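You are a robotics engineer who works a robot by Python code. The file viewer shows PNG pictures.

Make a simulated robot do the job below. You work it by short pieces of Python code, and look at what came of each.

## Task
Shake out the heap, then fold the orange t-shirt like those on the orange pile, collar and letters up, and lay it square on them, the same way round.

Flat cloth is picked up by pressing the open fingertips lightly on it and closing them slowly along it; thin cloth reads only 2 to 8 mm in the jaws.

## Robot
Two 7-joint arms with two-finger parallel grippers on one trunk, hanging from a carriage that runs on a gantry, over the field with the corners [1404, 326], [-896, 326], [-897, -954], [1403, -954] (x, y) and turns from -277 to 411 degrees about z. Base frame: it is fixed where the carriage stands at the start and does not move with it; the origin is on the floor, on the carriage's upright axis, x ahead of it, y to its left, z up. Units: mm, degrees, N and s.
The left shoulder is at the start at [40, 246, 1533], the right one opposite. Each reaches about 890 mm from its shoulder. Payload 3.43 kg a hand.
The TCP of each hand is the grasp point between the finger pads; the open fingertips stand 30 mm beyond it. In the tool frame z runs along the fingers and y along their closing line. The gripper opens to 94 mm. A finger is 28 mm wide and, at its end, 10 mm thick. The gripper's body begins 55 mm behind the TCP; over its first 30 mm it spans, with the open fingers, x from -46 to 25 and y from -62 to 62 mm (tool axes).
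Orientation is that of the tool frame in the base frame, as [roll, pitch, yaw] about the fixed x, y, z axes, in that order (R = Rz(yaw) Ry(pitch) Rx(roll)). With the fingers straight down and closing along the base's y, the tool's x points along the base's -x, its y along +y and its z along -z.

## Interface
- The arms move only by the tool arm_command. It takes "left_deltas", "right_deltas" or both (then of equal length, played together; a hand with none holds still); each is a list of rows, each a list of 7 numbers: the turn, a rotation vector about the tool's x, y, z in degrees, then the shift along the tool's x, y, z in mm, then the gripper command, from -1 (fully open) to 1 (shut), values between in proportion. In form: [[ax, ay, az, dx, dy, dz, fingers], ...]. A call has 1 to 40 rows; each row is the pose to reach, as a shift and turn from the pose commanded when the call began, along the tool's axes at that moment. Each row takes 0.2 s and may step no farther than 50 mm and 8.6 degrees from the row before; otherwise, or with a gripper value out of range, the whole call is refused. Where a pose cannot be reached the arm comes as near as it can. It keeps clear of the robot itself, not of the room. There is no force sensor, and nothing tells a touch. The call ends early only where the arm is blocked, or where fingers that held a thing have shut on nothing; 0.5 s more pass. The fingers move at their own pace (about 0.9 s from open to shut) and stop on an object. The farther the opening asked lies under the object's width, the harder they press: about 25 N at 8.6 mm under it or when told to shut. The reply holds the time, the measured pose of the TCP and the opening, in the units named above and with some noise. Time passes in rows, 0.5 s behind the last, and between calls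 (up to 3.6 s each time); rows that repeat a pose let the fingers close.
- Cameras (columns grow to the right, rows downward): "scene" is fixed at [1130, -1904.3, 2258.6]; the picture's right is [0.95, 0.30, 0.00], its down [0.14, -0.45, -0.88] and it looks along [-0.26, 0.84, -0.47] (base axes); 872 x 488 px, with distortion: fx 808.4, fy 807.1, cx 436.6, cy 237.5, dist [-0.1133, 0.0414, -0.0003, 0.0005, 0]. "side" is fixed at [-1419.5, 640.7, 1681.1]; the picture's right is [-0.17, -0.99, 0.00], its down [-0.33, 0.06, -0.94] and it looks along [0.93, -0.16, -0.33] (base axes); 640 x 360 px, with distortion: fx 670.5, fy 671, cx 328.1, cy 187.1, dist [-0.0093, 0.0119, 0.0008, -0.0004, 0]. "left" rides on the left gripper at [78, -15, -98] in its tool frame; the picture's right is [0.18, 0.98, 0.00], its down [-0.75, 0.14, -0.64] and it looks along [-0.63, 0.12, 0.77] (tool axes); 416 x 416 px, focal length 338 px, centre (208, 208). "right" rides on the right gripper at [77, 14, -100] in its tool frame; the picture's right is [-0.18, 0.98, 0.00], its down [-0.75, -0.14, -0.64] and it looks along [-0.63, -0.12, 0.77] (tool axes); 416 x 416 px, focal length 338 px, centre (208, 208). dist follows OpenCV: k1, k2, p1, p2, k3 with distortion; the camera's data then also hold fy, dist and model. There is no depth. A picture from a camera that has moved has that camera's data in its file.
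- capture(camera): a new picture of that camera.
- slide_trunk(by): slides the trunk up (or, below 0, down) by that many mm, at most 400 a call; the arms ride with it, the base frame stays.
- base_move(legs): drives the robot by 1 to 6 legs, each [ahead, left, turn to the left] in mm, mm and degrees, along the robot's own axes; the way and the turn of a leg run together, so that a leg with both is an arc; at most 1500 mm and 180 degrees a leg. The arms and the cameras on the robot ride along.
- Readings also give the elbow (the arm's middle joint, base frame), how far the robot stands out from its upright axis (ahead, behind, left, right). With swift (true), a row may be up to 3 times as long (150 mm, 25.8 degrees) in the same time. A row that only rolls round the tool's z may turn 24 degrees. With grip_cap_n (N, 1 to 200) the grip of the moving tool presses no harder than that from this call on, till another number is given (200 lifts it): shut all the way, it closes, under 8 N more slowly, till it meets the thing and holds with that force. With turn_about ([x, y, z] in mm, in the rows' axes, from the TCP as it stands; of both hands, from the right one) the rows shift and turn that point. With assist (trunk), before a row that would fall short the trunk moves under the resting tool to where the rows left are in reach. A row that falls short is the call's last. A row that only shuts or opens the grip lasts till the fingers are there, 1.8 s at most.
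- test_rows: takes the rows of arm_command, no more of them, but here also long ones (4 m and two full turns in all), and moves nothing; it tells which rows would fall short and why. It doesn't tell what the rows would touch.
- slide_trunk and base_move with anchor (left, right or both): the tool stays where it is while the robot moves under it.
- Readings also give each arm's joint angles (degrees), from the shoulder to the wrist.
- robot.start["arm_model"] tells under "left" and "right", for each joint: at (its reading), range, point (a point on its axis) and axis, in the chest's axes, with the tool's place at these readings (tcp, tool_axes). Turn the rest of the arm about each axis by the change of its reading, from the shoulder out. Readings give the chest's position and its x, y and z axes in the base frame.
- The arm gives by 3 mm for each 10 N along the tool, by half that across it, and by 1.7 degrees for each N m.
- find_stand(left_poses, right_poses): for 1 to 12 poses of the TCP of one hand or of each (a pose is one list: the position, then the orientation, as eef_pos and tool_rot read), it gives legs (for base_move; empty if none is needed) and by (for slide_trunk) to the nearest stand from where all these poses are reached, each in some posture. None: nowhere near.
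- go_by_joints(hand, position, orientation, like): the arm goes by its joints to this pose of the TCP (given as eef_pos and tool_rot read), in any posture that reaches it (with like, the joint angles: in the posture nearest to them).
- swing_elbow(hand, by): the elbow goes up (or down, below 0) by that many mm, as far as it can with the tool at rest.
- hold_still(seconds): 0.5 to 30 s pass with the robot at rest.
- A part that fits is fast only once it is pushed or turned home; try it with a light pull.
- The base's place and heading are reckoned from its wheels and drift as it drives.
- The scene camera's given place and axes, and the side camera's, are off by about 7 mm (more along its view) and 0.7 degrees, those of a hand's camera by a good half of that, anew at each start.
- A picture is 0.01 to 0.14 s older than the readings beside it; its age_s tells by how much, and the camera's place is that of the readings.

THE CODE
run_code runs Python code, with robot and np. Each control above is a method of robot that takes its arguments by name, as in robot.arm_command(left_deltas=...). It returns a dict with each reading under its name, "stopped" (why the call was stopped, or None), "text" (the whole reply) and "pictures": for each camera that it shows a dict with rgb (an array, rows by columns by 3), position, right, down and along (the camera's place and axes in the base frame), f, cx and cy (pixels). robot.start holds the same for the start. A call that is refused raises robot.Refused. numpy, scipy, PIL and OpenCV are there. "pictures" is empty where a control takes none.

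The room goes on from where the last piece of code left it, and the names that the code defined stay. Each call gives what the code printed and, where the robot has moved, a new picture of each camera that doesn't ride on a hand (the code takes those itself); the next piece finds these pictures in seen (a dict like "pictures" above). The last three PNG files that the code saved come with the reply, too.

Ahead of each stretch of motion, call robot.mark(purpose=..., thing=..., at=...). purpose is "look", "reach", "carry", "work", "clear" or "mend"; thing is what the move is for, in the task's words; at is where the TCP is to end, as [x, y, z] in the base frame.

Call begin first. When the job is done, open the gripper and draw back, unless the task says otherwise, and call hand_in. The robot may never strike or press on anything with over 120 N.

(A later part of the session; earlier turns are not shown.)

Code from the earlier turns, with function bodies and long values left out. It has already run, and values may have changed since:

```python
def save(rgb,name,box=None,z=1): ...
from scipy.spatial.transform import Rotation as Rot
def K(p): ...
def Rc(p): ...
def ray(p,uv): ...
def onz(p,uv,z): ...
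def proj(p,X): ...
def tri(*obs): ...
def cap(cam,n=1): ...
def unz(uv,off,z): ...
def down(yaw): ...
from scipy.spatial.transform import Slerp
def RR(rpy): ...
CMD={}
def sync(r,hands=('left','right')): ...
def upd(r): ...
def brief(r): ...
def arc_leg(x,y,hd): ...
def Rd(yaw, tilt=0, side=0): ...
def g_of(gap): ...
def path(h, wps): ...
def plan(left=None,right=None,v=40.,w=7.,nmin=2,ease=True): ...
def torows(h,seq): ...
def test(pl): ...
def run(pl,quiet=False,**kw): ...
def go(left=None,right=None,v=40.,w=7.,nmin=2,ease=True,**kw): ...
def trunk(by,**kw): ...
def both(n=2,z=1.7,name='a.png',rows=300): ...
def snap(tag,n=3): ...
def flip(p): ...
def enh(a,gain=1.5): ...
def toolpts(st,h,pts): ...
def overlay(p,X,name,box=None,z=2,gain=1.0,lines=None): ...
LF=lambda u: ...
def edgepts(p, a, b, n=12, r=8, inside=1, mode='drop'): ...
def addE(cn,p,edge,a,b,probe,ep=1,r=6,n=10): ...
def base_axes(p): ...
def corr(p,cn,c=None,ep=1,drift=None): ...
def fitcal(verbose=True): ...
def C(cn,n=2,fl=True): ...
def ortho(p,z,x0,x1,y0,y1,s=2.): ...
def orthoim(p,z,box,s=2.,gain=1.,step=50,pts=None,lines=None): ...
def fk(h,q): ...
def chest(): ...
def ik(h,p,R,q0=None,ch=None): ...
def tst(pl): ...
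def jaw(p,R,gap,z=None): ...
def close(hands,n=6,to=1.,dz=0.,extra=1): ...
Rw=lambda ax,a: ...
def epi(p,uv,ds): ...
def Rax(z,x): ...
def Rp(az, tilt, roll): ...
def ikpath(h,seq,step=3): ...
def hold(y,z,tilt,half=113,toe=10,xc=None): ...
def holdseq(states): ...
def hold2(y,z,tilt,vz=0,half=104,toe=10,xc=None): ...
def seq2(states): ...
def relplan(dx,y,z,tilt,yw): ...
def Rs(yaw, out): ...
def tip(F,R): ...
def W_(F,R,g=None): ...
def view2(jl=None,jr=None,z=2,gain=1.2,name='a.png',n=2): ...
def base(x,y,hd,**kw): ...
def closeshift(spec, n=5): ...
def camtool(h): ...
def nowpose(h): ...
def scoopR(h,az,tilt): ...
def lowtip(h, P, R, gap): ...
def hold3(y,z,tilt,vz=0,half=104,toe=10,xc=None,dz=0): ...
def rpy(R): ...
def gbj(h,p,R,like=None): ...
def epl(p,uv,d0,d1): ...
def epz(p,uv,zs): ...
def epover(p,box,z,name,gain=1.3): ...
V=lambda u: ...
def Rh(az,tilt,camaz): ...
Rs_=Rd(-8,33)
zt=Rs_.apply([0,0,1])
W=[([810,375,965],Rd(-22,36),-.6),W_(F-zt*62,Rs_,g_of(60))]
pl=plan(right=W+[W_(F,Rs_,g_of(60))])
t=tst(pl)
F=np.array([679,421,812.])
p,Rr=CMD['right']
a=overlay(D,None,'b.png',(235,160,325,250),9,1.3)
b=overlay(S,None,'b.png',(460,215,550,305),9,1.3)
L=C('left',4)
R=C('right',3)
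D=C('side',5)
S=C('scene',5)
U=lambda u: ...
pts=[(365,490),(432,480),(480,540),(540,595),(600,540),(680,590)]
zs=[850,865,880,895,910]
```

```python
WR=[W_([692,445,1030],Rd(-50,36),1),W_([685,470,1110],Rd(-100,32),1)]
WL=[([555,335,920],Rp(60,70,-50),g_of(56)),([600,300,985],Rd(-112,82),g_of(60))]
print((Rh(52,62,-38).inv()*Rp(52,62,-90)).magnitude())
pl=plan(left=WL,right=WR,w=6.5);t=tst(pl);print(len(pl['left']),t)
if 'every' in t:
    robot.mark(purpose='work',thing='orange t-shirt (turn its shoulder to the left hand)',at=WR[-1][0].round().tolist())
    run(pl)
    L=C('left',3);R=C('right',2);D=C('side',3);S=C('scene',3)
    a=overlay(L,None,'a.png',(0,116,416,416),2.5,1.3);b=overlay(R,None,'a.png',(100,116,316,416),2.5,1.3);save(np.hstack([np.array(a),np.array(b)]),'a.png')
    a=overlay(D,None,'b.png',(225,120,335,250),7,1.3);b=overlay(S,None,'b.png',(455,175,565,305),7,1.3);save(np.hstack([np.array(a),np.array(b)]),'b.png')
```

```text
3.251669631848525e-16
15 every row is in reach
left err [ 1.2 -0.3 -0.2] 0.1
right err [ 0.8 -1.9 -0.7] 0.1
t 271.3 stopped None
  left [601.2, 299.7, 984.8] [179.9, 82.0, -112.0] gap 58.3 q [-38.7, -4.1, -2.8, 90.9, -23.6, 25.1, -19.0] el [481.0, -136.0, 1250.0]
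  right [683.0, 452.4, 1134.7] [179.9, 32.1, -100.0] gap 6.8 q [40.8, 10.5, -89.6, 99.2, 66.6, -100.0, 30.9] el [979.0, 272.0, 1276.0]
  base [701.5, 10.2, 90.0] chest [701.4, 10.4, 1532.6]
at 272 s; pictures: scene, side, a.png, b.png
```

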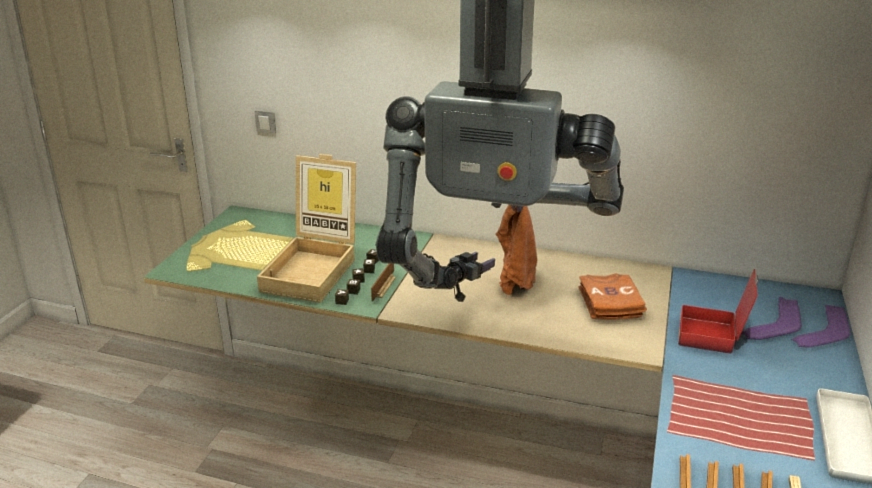

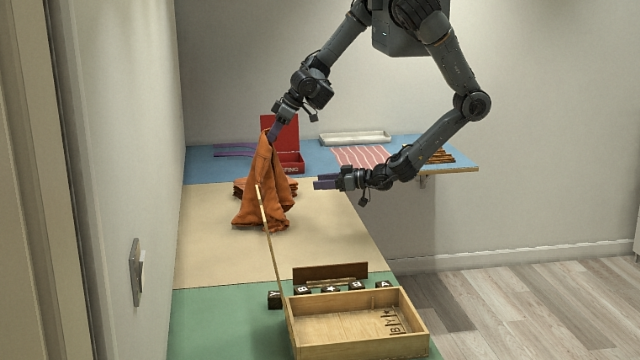

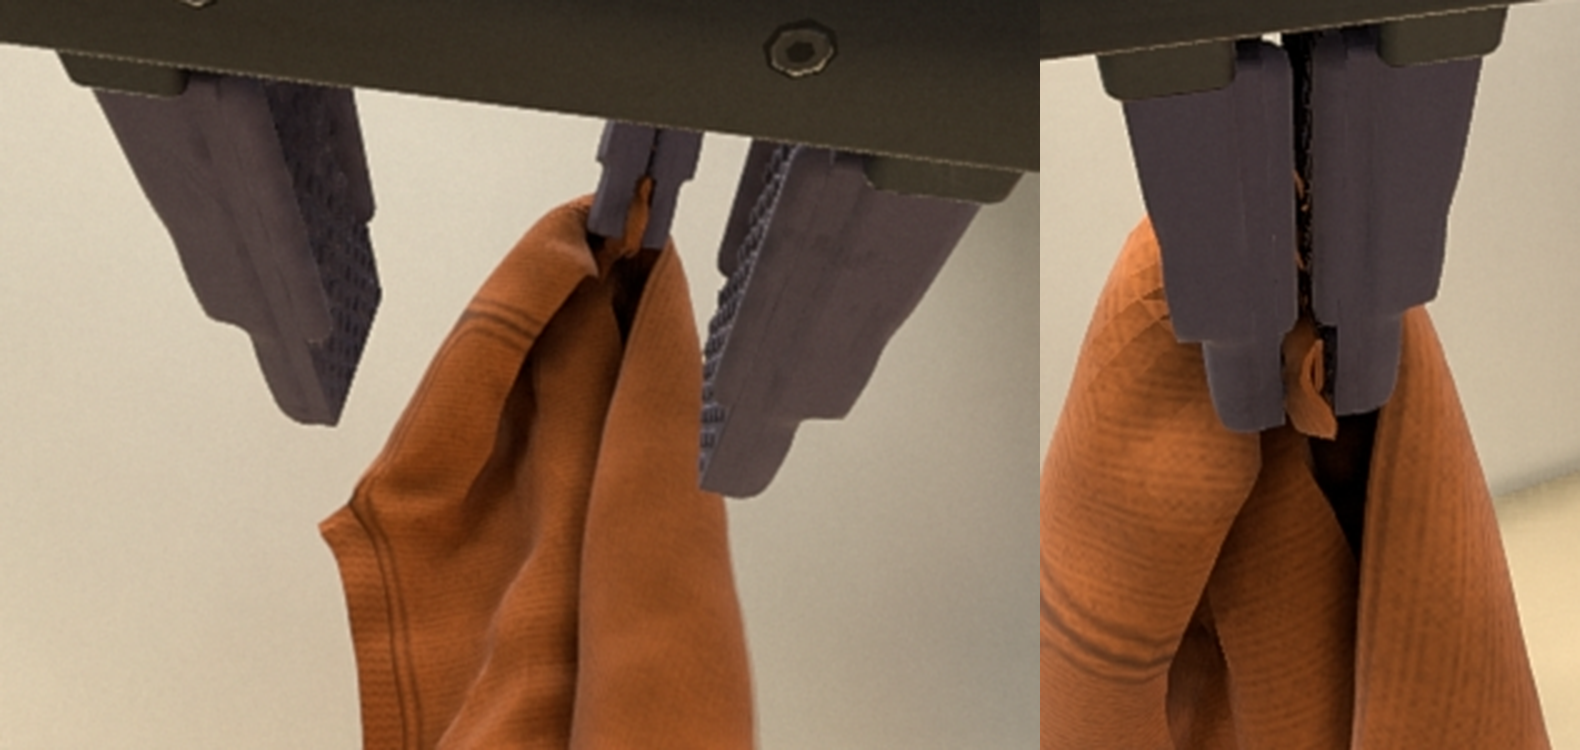

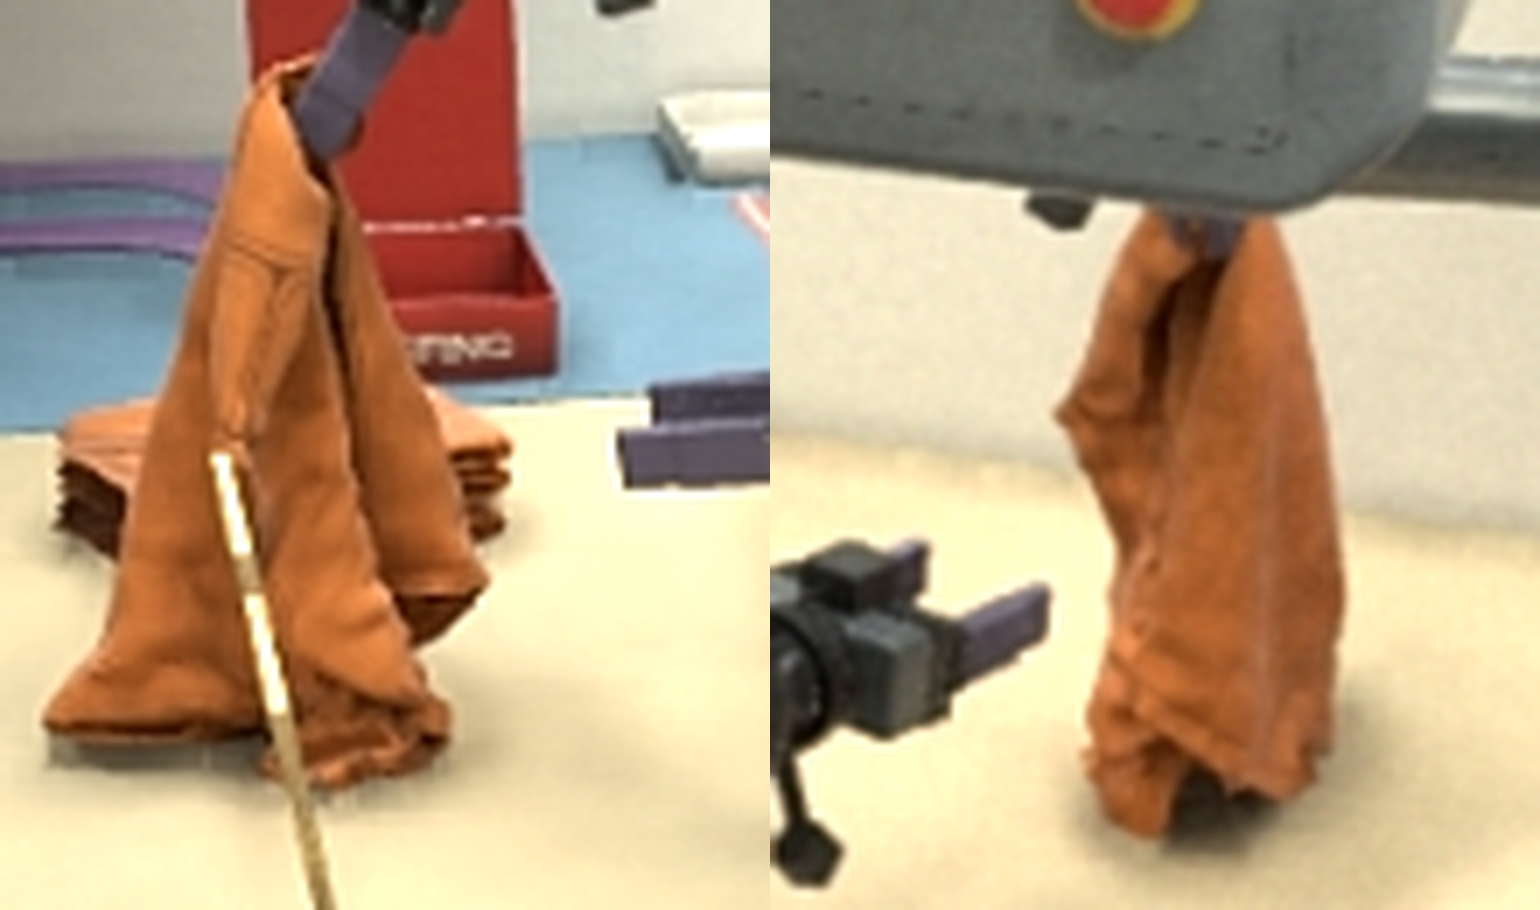

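```python
uL=lambda u:unz(u,(0,116),2.5);uD=lambda u:unz(u,(225,120),7);uS=lambda u:unz((u[0]-770,u[1]),(455,175),7)
print(tri((L,uL((320,525))),(D,uD((238,420))),(S,uS((1055,413)))))
print(tri((L,uL((358,492))),(D,uD((248,385)))))
print(tri((L,uL((464,320))),(D,uD((282,268)))))
print(tri((L,uL((532,338))),(D,uD((322,262)))))
H=tip([685,470,1110],Rd(-100,32)); 
WR=[W_([690,470,1110],Rd(-62,32),1)]
WL=[W_([608,400,1030],Rp(48,84,0),g_of(72))]
pl=plan(left=WL,right=WR,w=6);t=tst(pl);print(len(pl['left']),t)
if 'every' in t:
    robot.mark(purpose='reach',thing='orange t-shirt (shoulder)',at=[650,440,1035])
    run(pl)
    L=C('left',3);R=C('right',2);D=C('side',3);S=C('scene',3)
    a=overlay(L,None,'a.png',(0,116,416,416),2.5,1.3);b=overlay(R,None,'a.png',(100,116,316,416),2.5,1.3);save(np.hstack([np.array(a),np.array(b)]),'a.png')
    a=overlay(D,None,'b.png',(225,120,335,250),7,1.3);b=overlay(S,None,'b.png',(455,175,565,305),7,1.3);save(np.hstack([np.array(a),np.array(b)]),'b.png')
```

```text
(array([607. , 509.6, 988.5]), [7.7, 13.7, 7.0])
(array([ 617. ,  508.2, 1005.4]), [10.4, 10.4])
(array([ 633.1,  487.7, 1064.7]), [1.4, 1.4])
(array([ 655.9,  467.9, 1058.5]), [2.7, 2.7])
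8 every row is in reach
left err [ 1.4 -0.6  0.6] 0.3
right err [ 1.2 -0.8 -0.2] 0.2
t 274.2 stopped None
  left [589.4, 377.2, 1033.7] [-178.8, 83.7, -130.9] gap 70.7 q [-25.6, 9.8, -3.0, 94.3, -37.1, 15.9, -6.8] el [399.0, -66.0, 1218.0]
  right [698.7, 455.2, 1135.2] [179.8, 32.0, -62.0] gap 6.8 q [0.4, -0.7, -38.3, 111.2, 30.1, -78.9, -21.0] el [924.0, 78.0, 1194.0]
  base [701.5, 10.2, 90.0] chest [701.3, 10.5, 1532.6]
at 275 s; pictures: scene, side, a.png, b.png
```

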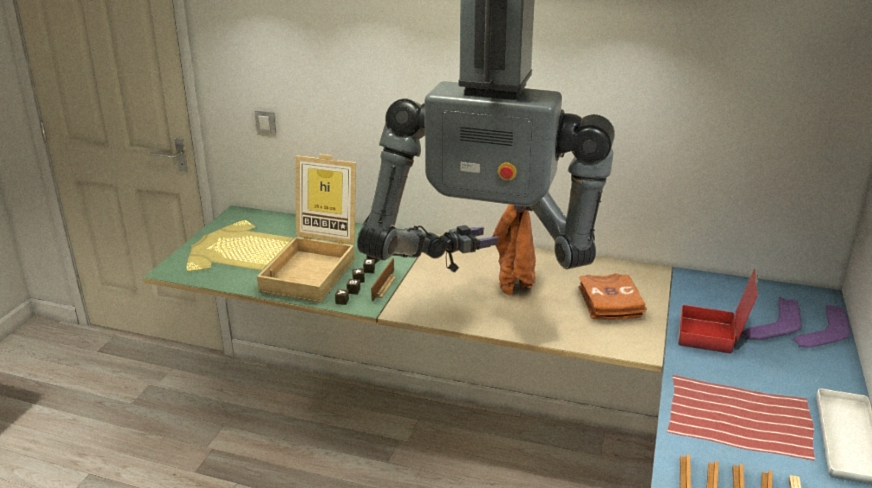

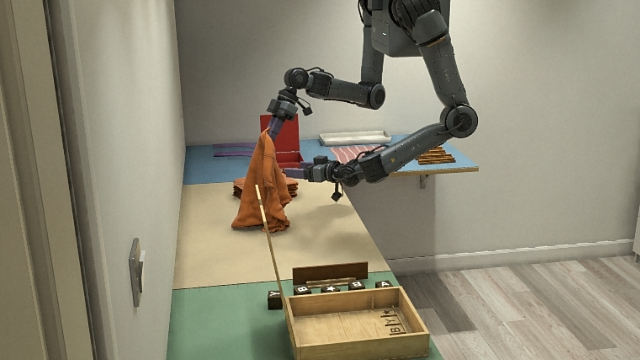

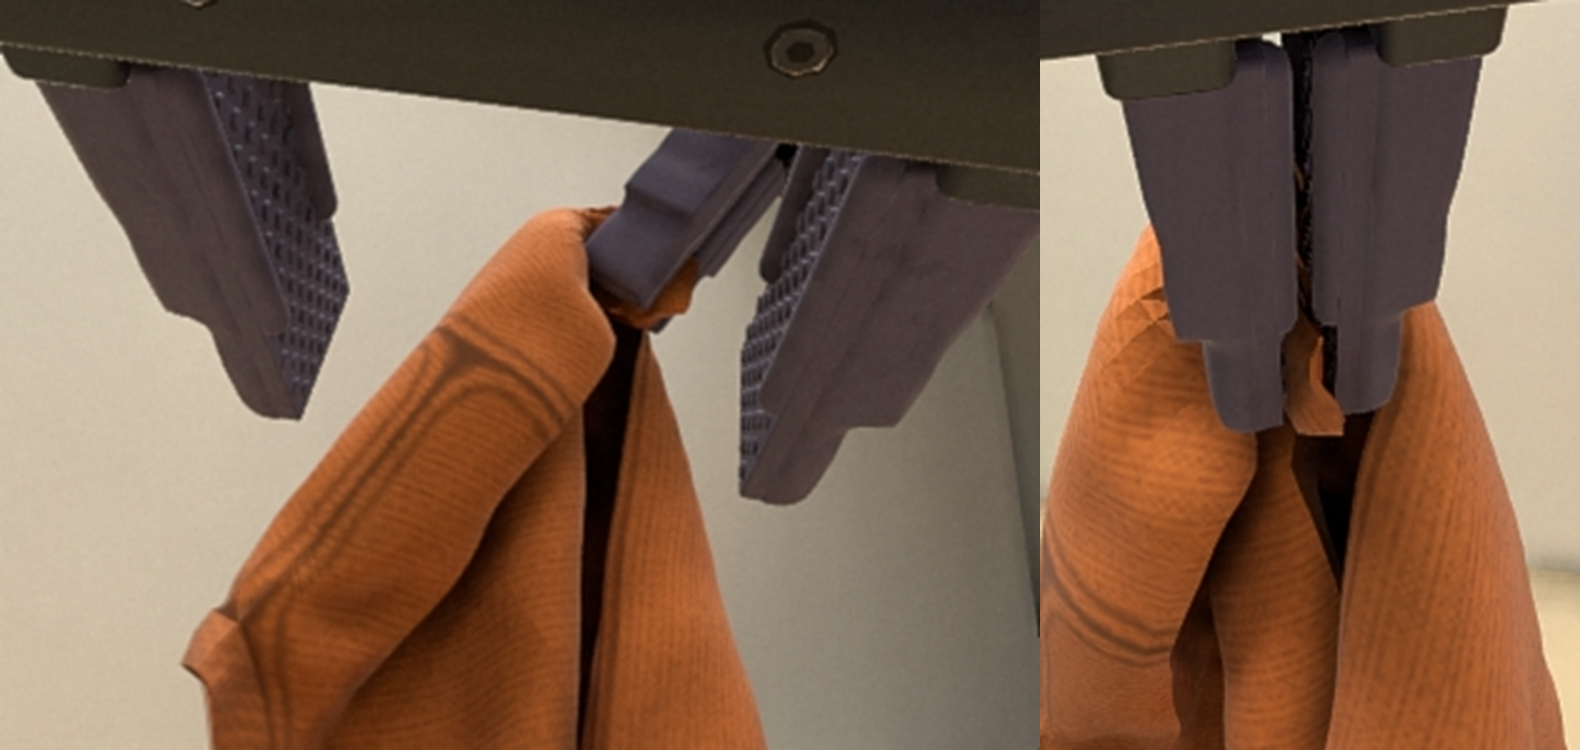

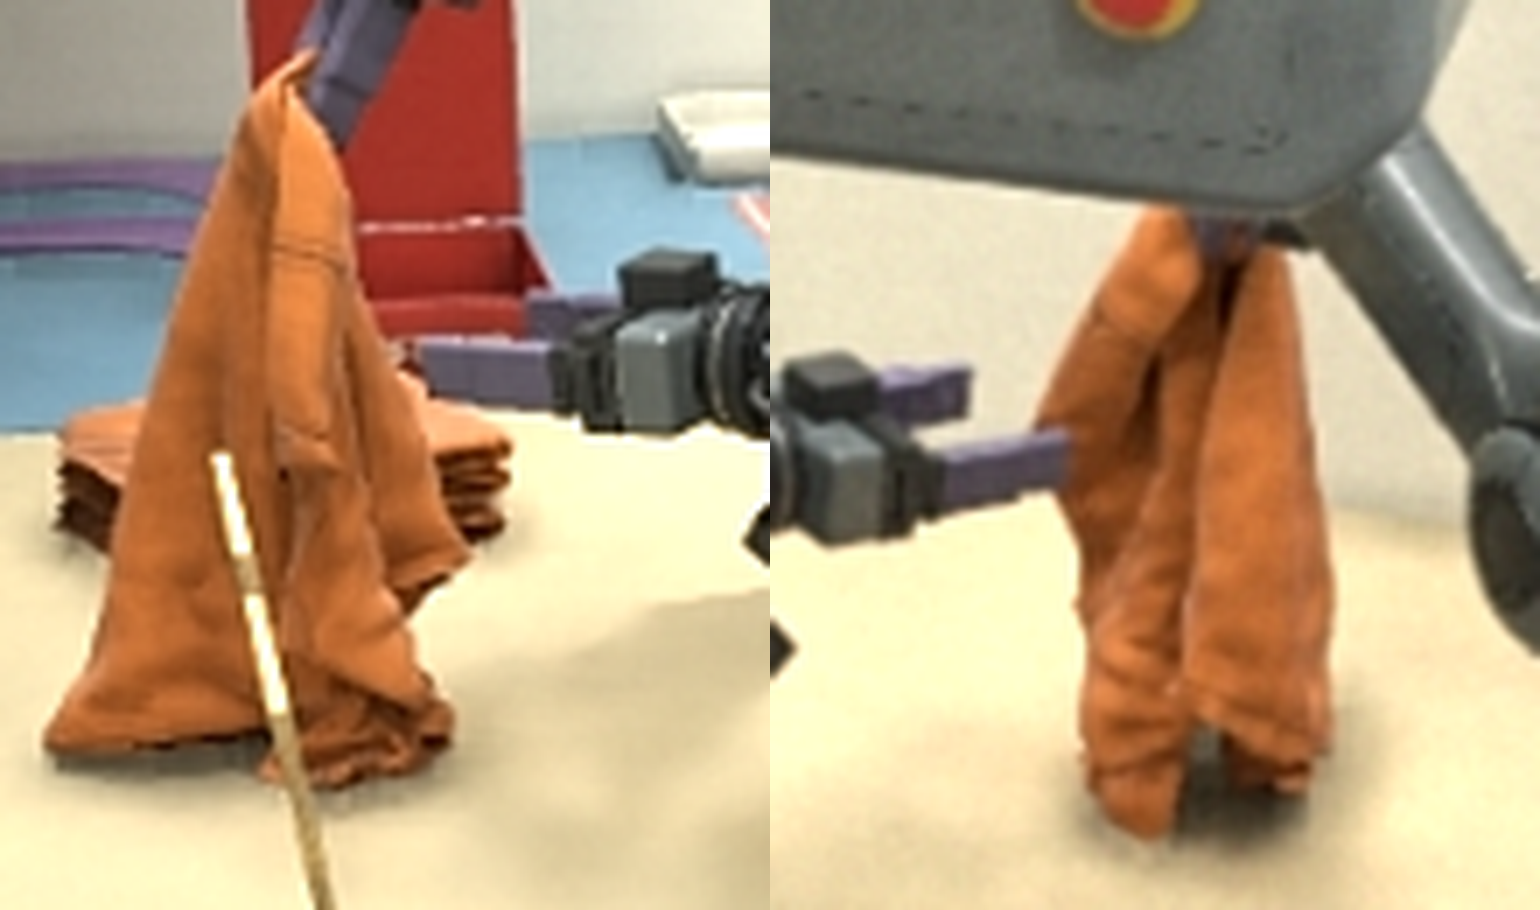

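```python
A_,e=tri((L,uL((455,345))),(D,uD((320,267))));print(A_,e)
B_,e=tri((L,uL((232,608))),(D,uD((325,442))));print(B_,e)
print(tri((L,uL((455,345))),(S,uS((1103,322)))),tri((L,uL((232,608))),(S,uS((1040,425)))))
uR=lambda u:unz((u[0]-1040,u[1]),(100,116),2.5)
print('back end of armhole',tri((L,uL((562,418))),(R,uR((1172,650)))),tri((L,uL((562,418))),(S,uS((1155,345)))))
print('front end',onz(D,uD((275,255)),1068))
def bite(A_,B_,s,az,depth,off=0):
    x=(B_-A_)/np.linalg.norm(B_-A_); z=np.array([np.cos(np.radians(az)),np.sin(np.radians(az)),0]); z-=x*(z@x); z/=np.linalg.norm(z)
    Rb=Rot.from_matrix(np.c_[x,np.cross(z,x),z]); return A_+x*s+z*depth+Rb.apply([0,off,0]),Rb
Fb,Rb=bite(A_,B_,15,38,28)
print(Fb,Rb.apply([0,0,1]),Rb.apply([1,0,0]))
ln=[jaw(tip(Fb,Rb),Rb,66),jaw(tip(Fb-Rb.apply([0,0,28]),Rb),Rb,66)]
a=overlay(L,None,'a.png',(0,116,416,416),2.5,1.3,lines=ln);b=overlay(R,None,'a.png',(0,116,316,416),2.5,1.3,lines=ln);save(np.hstack([np.array(a),np.array(b)]),'a.png')
a=overlay(D,None,'b.png',(225,120,335,250),7,1.3,lines=ln);b=overlay(S,None,'b.png',(455,175,565,305),7,1.3,lines=ln);save(np.hstack([np.array(a),np.array(b)]),'b.png')
```

```text
[ 635.4  468.9 1065.7] [1.1, 1.1]
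[601.5 472.9 991.5] [0.1, 0.1]
(array([ 634.2,  461.1, 1060.9]), [3.5, 3.5]) (array([603.9, 476.8, 991.4]), [1.0, 1.0])
back end of armhole (array([ 664.8,  452.6, 1053.3]), [1.4, 1.4]) (array([ 663.9,  453. , 1054.3]), [0.1, 0.1])
front end [ 647.75745834  488.9562662  1068.        ]
[ 648.66681258  488.11365137 1044.16335019] [ 0.6961674   0.65996553 -0.28248265] [-0.41505831  0.04897443 -0.90847571]
at 275 s; pictures: a.png, b.png
```

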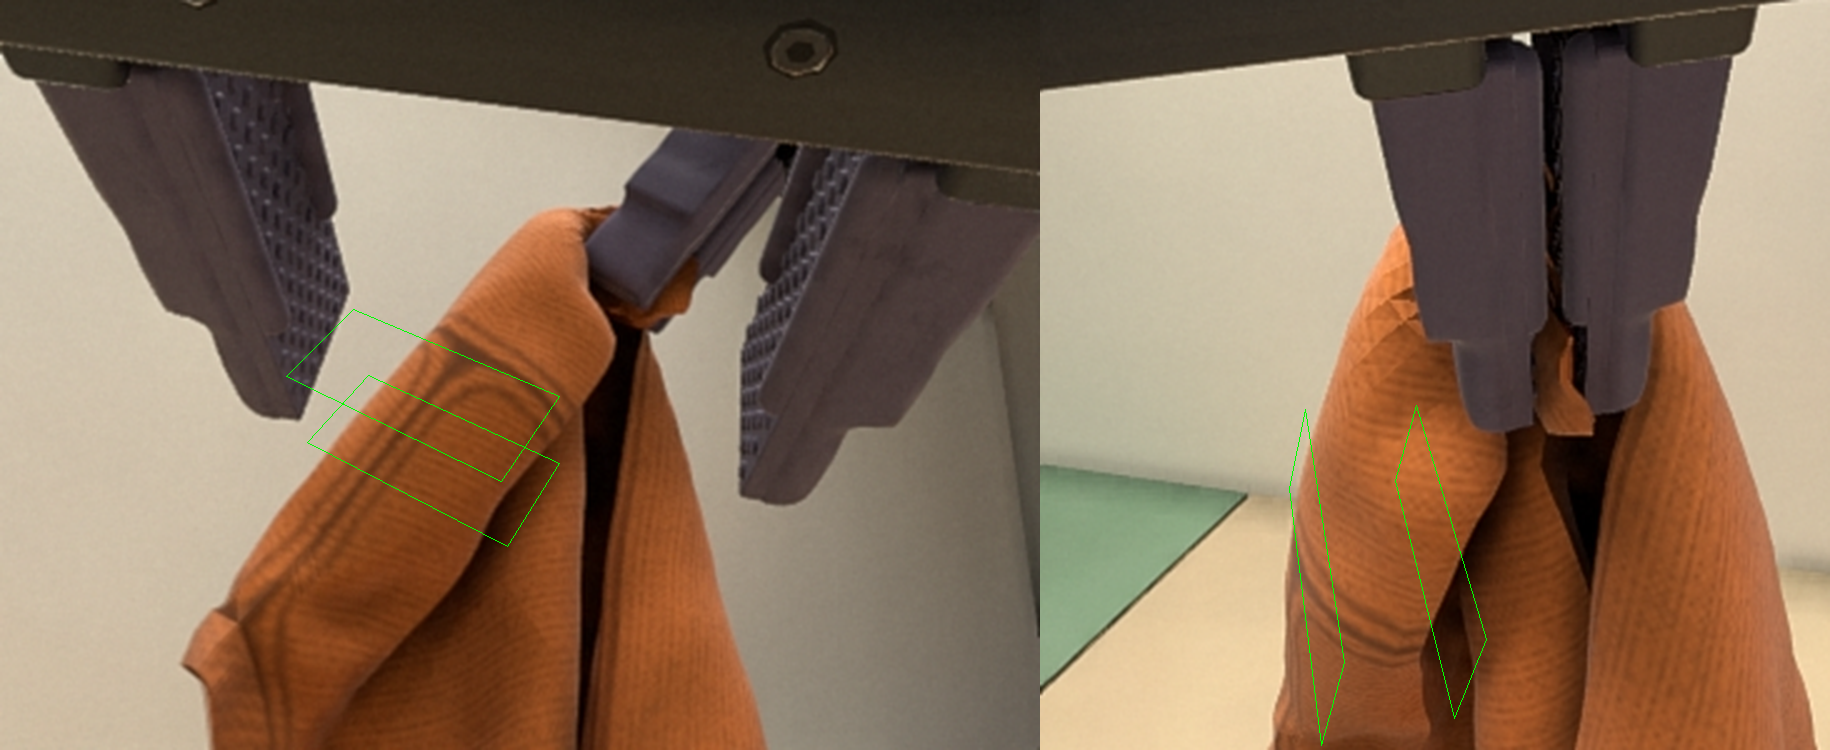

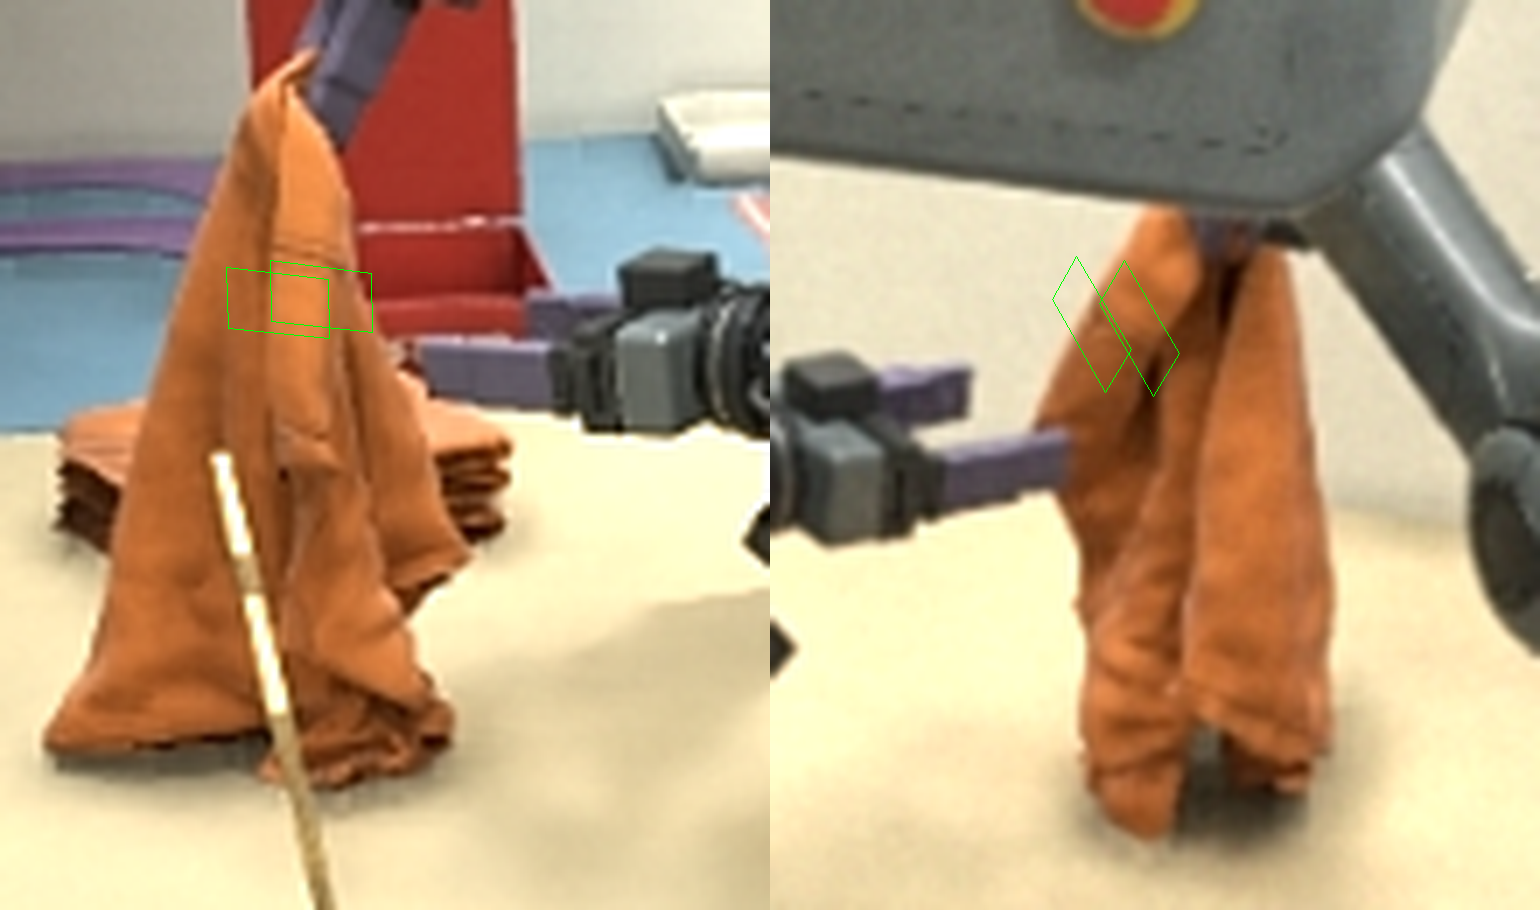

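```python
Fb,Rb=bite(A_,B_,16,30,30,0)
yb=Rb.apply([0,1,0]);sgn=np.sign(yb@(np.array([664,453,1054])-A_));print(sgn,yb@(np.array([664,453,1054])-A_))
Fb=Fb+yb*sgn*5
zb=Rb.apply([0,0,1])
pl=plan(left=[W_(Fb-zb*50,Rb,g_of(74)),W_(Fb,Rb,g_of(74))],v=28,w=6);t=tst(pl);print(t)
if 'every' in t:
    run(pl)
    L=C('left',2);R=C('right',2);D=C('side',3);S=C('scene',3)
    a=overlay(L,None,'a.png',(0,116,416,416),2.5,1.3);b=overlay(R,None,'a.png',(0,116,316,416),2.5,1.3);save(np.hstack([np.array(a),np.array(b)]),'a.png')
    a=overlay(D,None,'b.png',(225,120,335,250),7,1.3);b=overlay(S,None,'b.png',(455,175,565,305),7,1.3);save(np.hstack([np.array(a),np.array(b)]),'b.png')
```

```text
-1.0 -30.167824673850127
every row is in reach
left err [ 1.2 -0.1 -0. ] 0.2
t 277.5 stopped None
  left [632.4, 465.4, 1049.8] [140.3, 65.4, 173.1] gap 73.8 q [-5.9, 15.4, -12.6, 90.6, -42.0, -3.3, -11.7] el [372.0, 47.0, 1203.0]
  right [698.4, 454.7, 1134.7] [179.9, 31.9, -62.1] gap 6.8 q [0.4, -0.7, -38.4, 111.1, 30.1, -78.8, -20.9] el [924.0, 77.0, 1195.0]
  base [701.4, 10.2, 90.0] chest [701.3, 10.4, 1533.3]
at 277 s; pictures: scene, side, a.png, b.png
```

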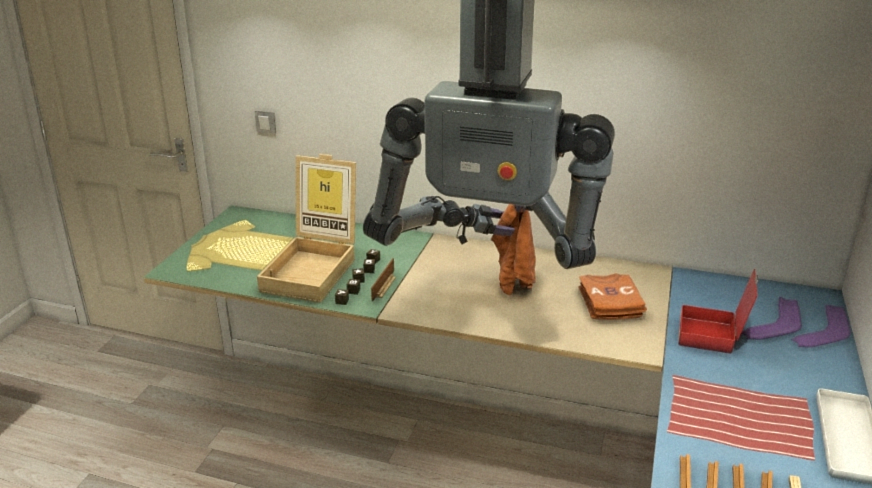

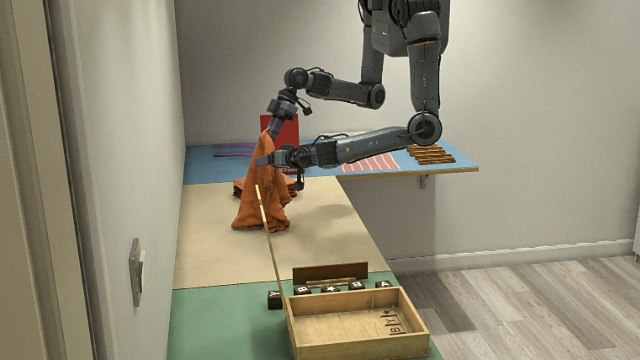

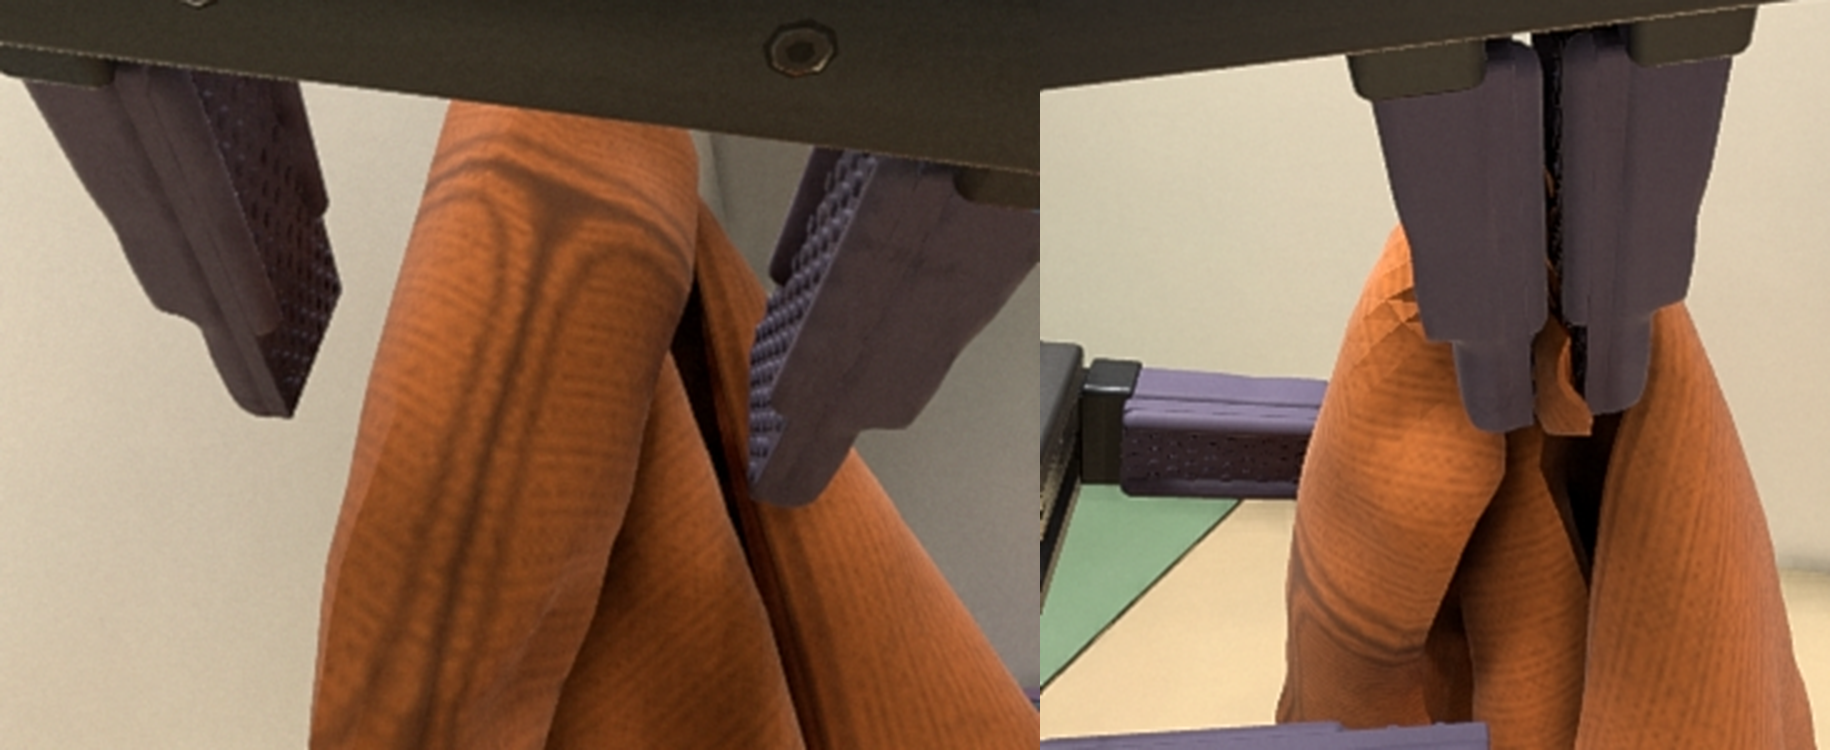

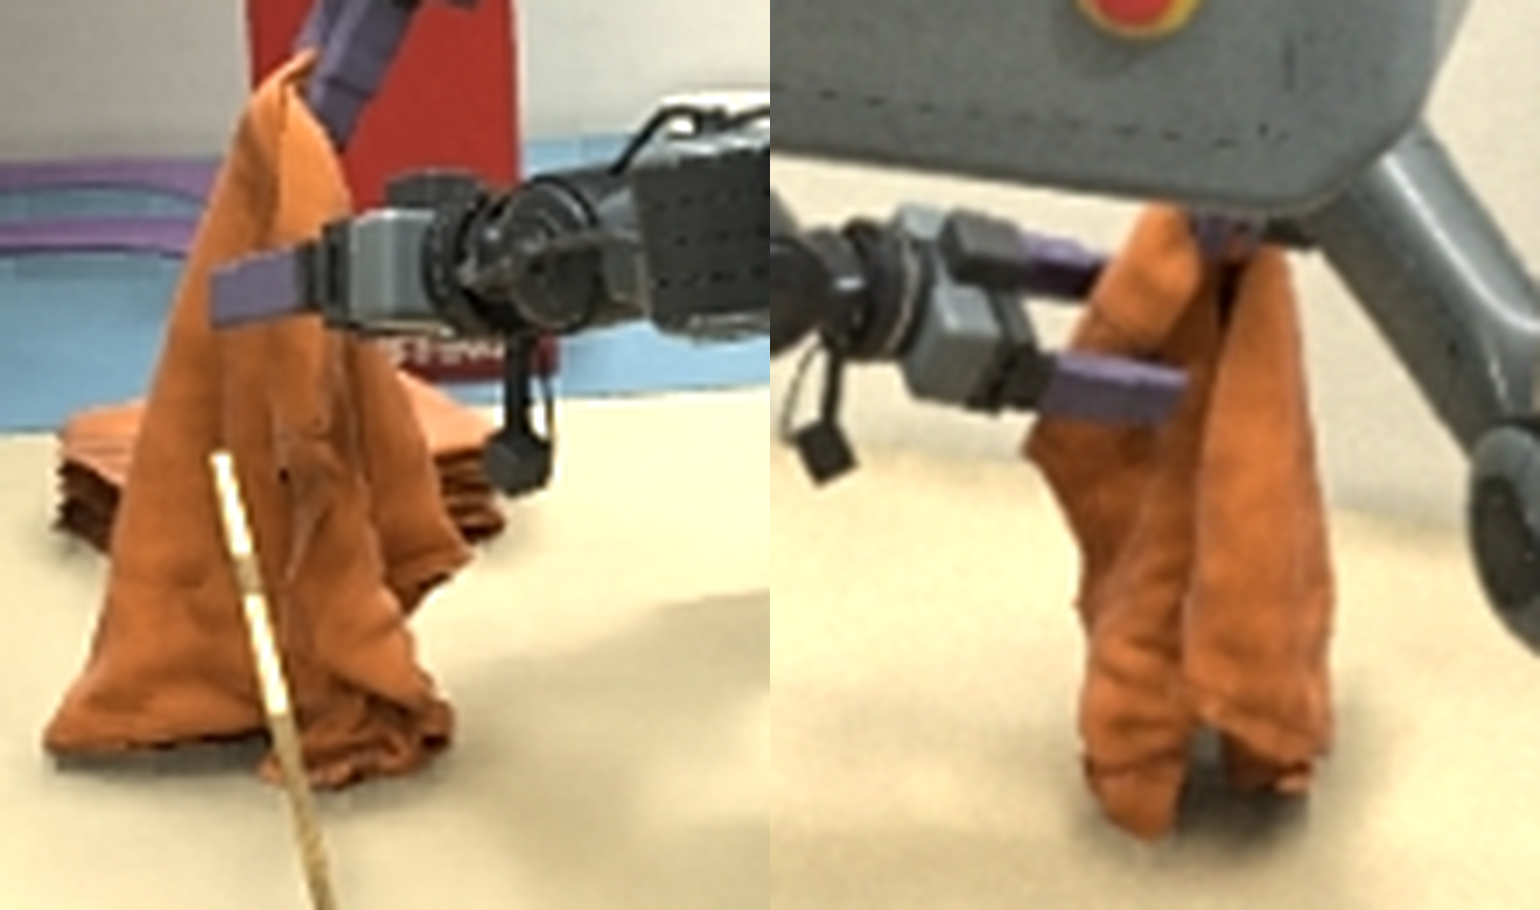

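```python
p,Rr=CMD['left']
run({'left':[(p,Rr,g) for g in (0.2,1.,1.)]},grip_cap_n=200)
L=C('left',2);R=C('right',2);D=C('side',3);S=C('scene',3)
a=overlay(L,None,'a.png',(0,116,416,416),2.5,1.3);b=overlay(R,None,'a.png',(0,116,316,416),2.5,1.3);save(np.hstack([np.array(a),np.array(b)]),'a.png')
a=overlay(D,None,'b.png',(225,120,335,250),7,1.3);b=overlay(S,None,'b.png',(455,175,565,305),7,1.3);save(np.hstack([np.array(a),np.array(b)]),'b.png')
```

```text
left err [ 1.4 -0.2 -0.1] 0.2
t 284.2 stopped None
  left [632.6, 465.3, 1049.7] [140.3, 65.4, 173.0] gap 7.1 q [-5.9, 15.4, -12.6, 90.6, -42.0, -3.3, -11.7] el [372.0, 47.0, 1203.0]
  right [698.5, 454.8, 1134.7] [179.9, 31.9, -62.0] gap 6.8 q [0.4, -0.7, -38.4, 111.1, 30.1, -78.8, -20.9] el [924.0, 77.0, 1195.0]
  base [701.5, 10.2, 90.0] chest [701.4, 10.5, 1533.3]
at 284 s; pictures: scene, side, a.png, b.png
```

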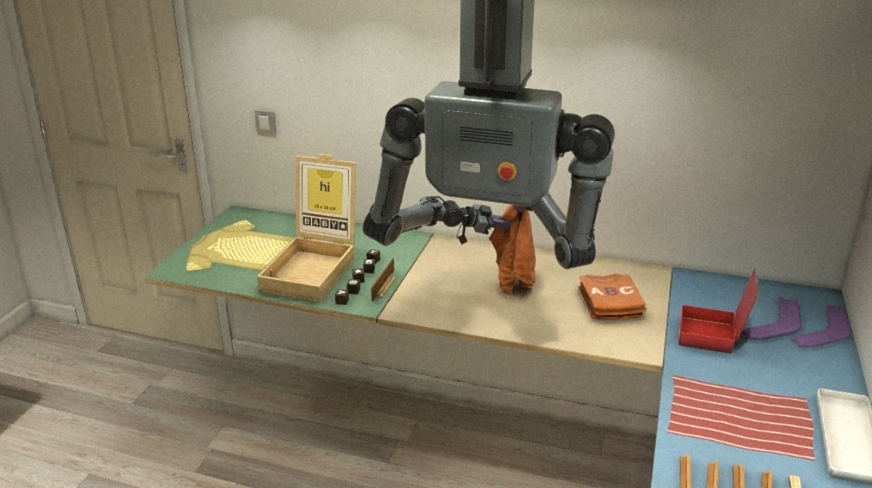

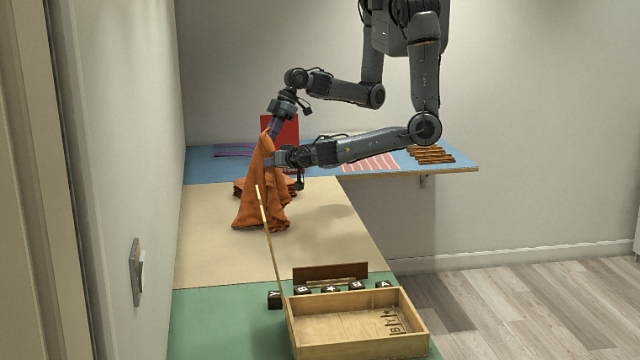

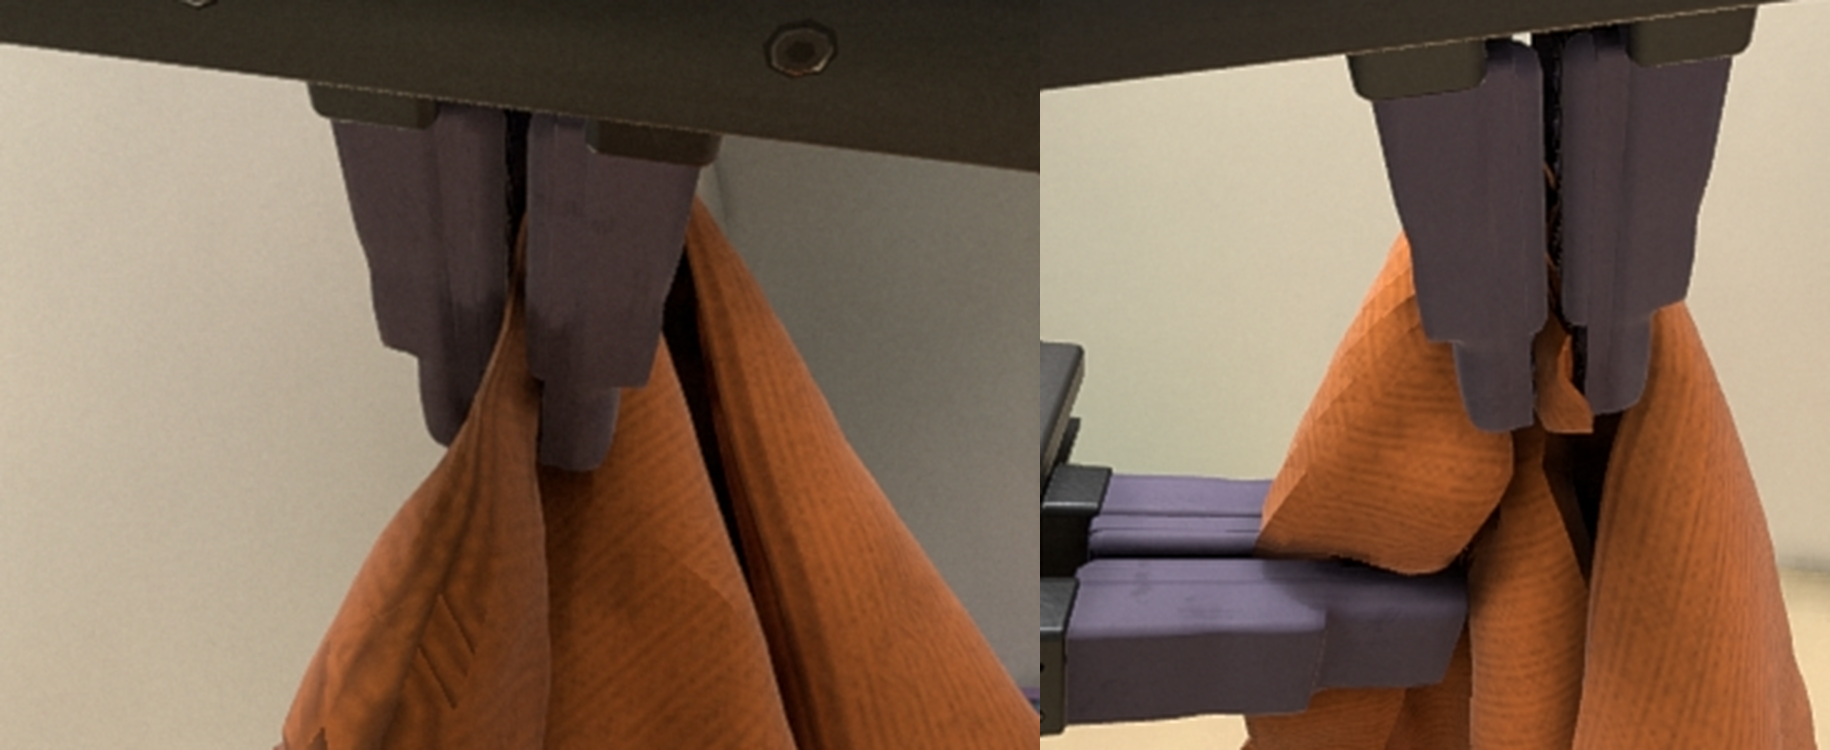

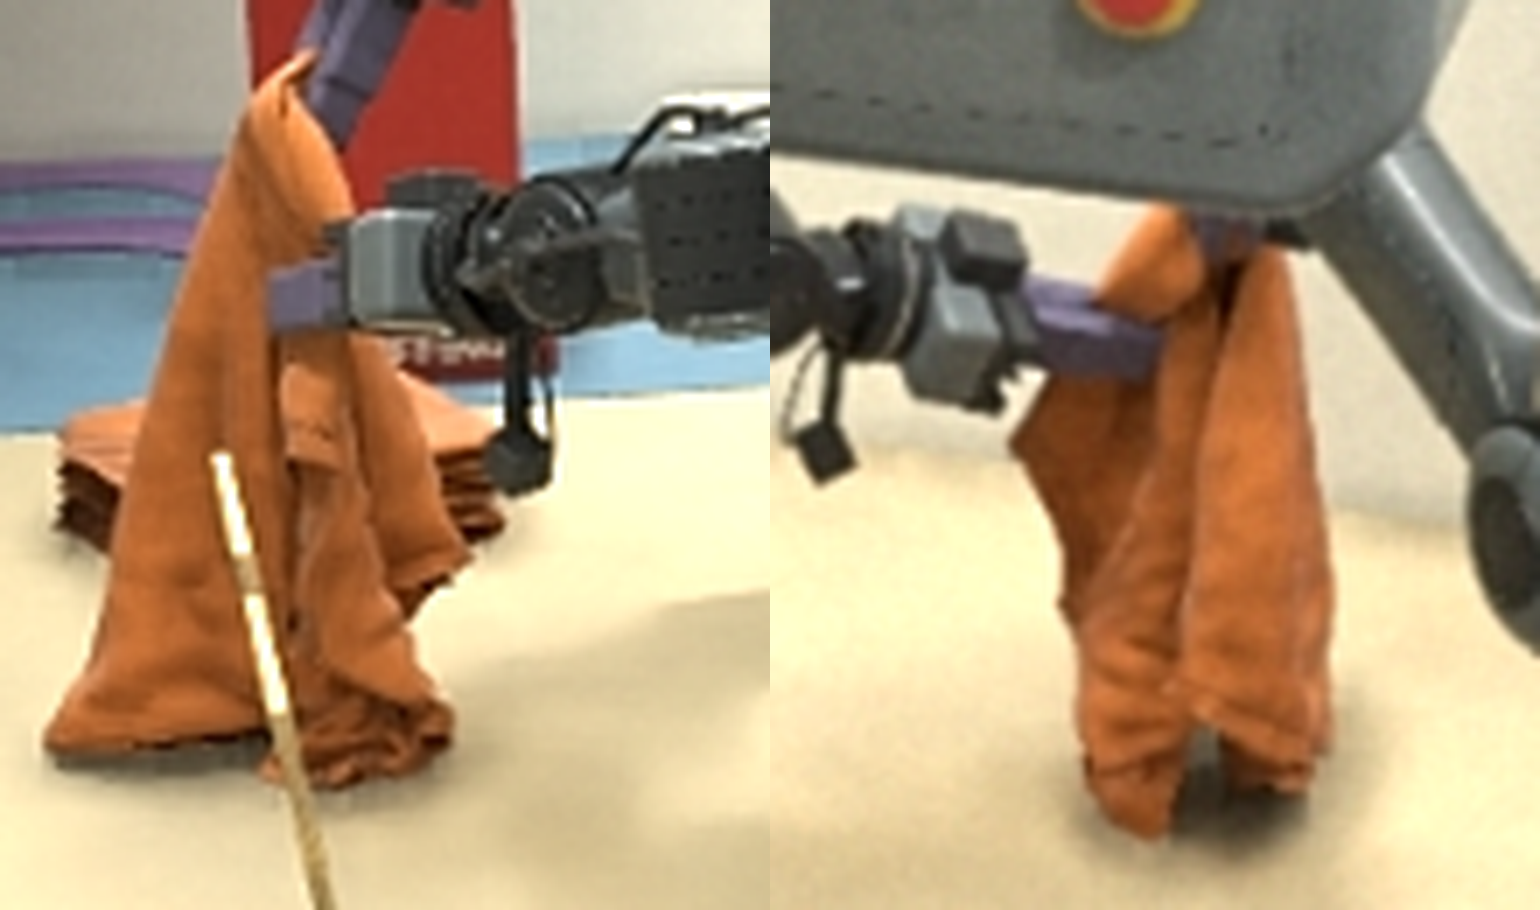

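```python
pl0,Rl0=CMD['left'];pr0,Rr0=CMD['right']
RL=Rw('x',35)*Rd(-58,5)
Rm=Slerp([0,1],Rot.concatenate([Rl0,RL]))
WL=[(pl0,Rl0,1),(pl0+[0,5,15],Rm(.08),1),([630,510,1190],Rm(.55),1),([630,555,1320],RL,1)]
WR=[(pr0+[2,-3,2],Rr0,g_of(44)),(pr0+[40,-55,35],Rd(-60,38),g_of(56)),([800,345,1130],Rd(-57,62),g_of(62)),([810,335,1080],Rd(-55,82),g_of(66))]
pl=plan(left=WL,right=WR,w=6);t=tst(pl);print(len(pl['left']),t,[round(float(x[2]),2) for x in pl['right'][:8]])
if 'every' in t:
    robot.mark(purpose='work',thing='orange t-shirt (lift it by the shoulder to hang free)',at=[630,555,1320])
    run({'right':[(pr0,Rr0,g_of(40))]},grip_cap_n=200)
    pl=plan(left=WL[1:],right=WR[1:],w=6)
    run(pl)
    L=C('left',2);R=C('right',2);D=C('side',3);S=C('scene',3)
    a=overlay(L,None,'a.png',(100,116,316,416),2.5,1.3);b=overlay(R,None,'a.png',(0,116,416,416),2.5,1.3);save(np.hstack([np.array(a),np.array(b)]),'a.png')
    a=overlay(D,None,'b.png',(205,65,335,245),5,1.3);b=overlay(S,None,'b.png',(445,135,575,315),5,1.3);save(np.hstack([np.array(a),np.array(b)]),'b.png')
```

```text
19 every row is in reach [0.63, 0.04, -0.1, -0.2, -0.21, -0.23, -0.25, -0.26]
right err [ 1.  -1.2 -0.6] 0.1
t 285.1 stopped None
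  left [632.5, 465.2, 1049.5] [140.4, 65.3, 173.1] gap 7.1 q [-5.9, 15.4, -12.6, 90.6, -42.0, -3.3, -11.7] el [372.0, 47.0, 1203.0]
  right [698.5, 454.8, 1134.8] [179.9, 31.9, -62.0] gap 39.7 q [0.4, -0.7, -38.4, 111.1, 30.1, -78.8, -20.9] el [924.0, 77.0, 1195.0]
  base [701.5, 10.2, 90.0] chest [701.4, 10.5, 1533.3]
left err [ 1.5 -0.4  0.1] 0.2
right err [ 0.8 -1.4 -0.2] 0.2
!! t: 289.9
left_eef_pos: [631.5, 554.6, 1320.1]
left_tool_rot: [-158.5, 33.7, -50.4]
left_finger_gap: 0.0
left_joint angles: [53.5, 20.3, -71.5, 109.9, 68.6, -110.5, 35.4]
left_elbow: [365.0, 320.0, 1346.0]
right_eef_pos: [810.8, 333.6, 1079.8]
right_tool_rot: [-179.7, 81.8, -54.6]
right_finger_gap: 65.7
right_joint angles: [-39.0, 7.4, -3.6, 110.5, -28.3, 10.0, -5.9]
right_elbow: [989.0, -137.0, 1252.0]
left joints allow a turn about the tool's z of: [30.0, -140.0]
right joints allow a turn about the tool's z of: [120.0, -190.0]
trunk travel left (down, up): [-766.0, 15.0]
robot x, y, heading: [701.4, 10.2, 90.0]
stands out: [580.0, 220.0, 400.0, 340.0]
chest position: [701.4, 10.6, 1533.5]
chest axes: [[0.0002, 1.0, 0.0], [-1.0, 0.0002, 0.0], [0.0, 0.0, 1.0]]
stopped in row 18 (left hand): the held thing left the tool; the commanded pose is now the measured one
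Traceback (most recent call last):
  File "code115", line 11, in <module>
    run(pl)
    ~~~^^^^
  File "code6", line 56, in run
    sync(r,part.keys()); raise RuntimeError('move fell short')
                         ^^^^^^^^^^^^^^^^^^^^^^^^^^^^^^^^^^^^^
RuntimeError: move fell short
at 290 s; pictures: scene, side
```

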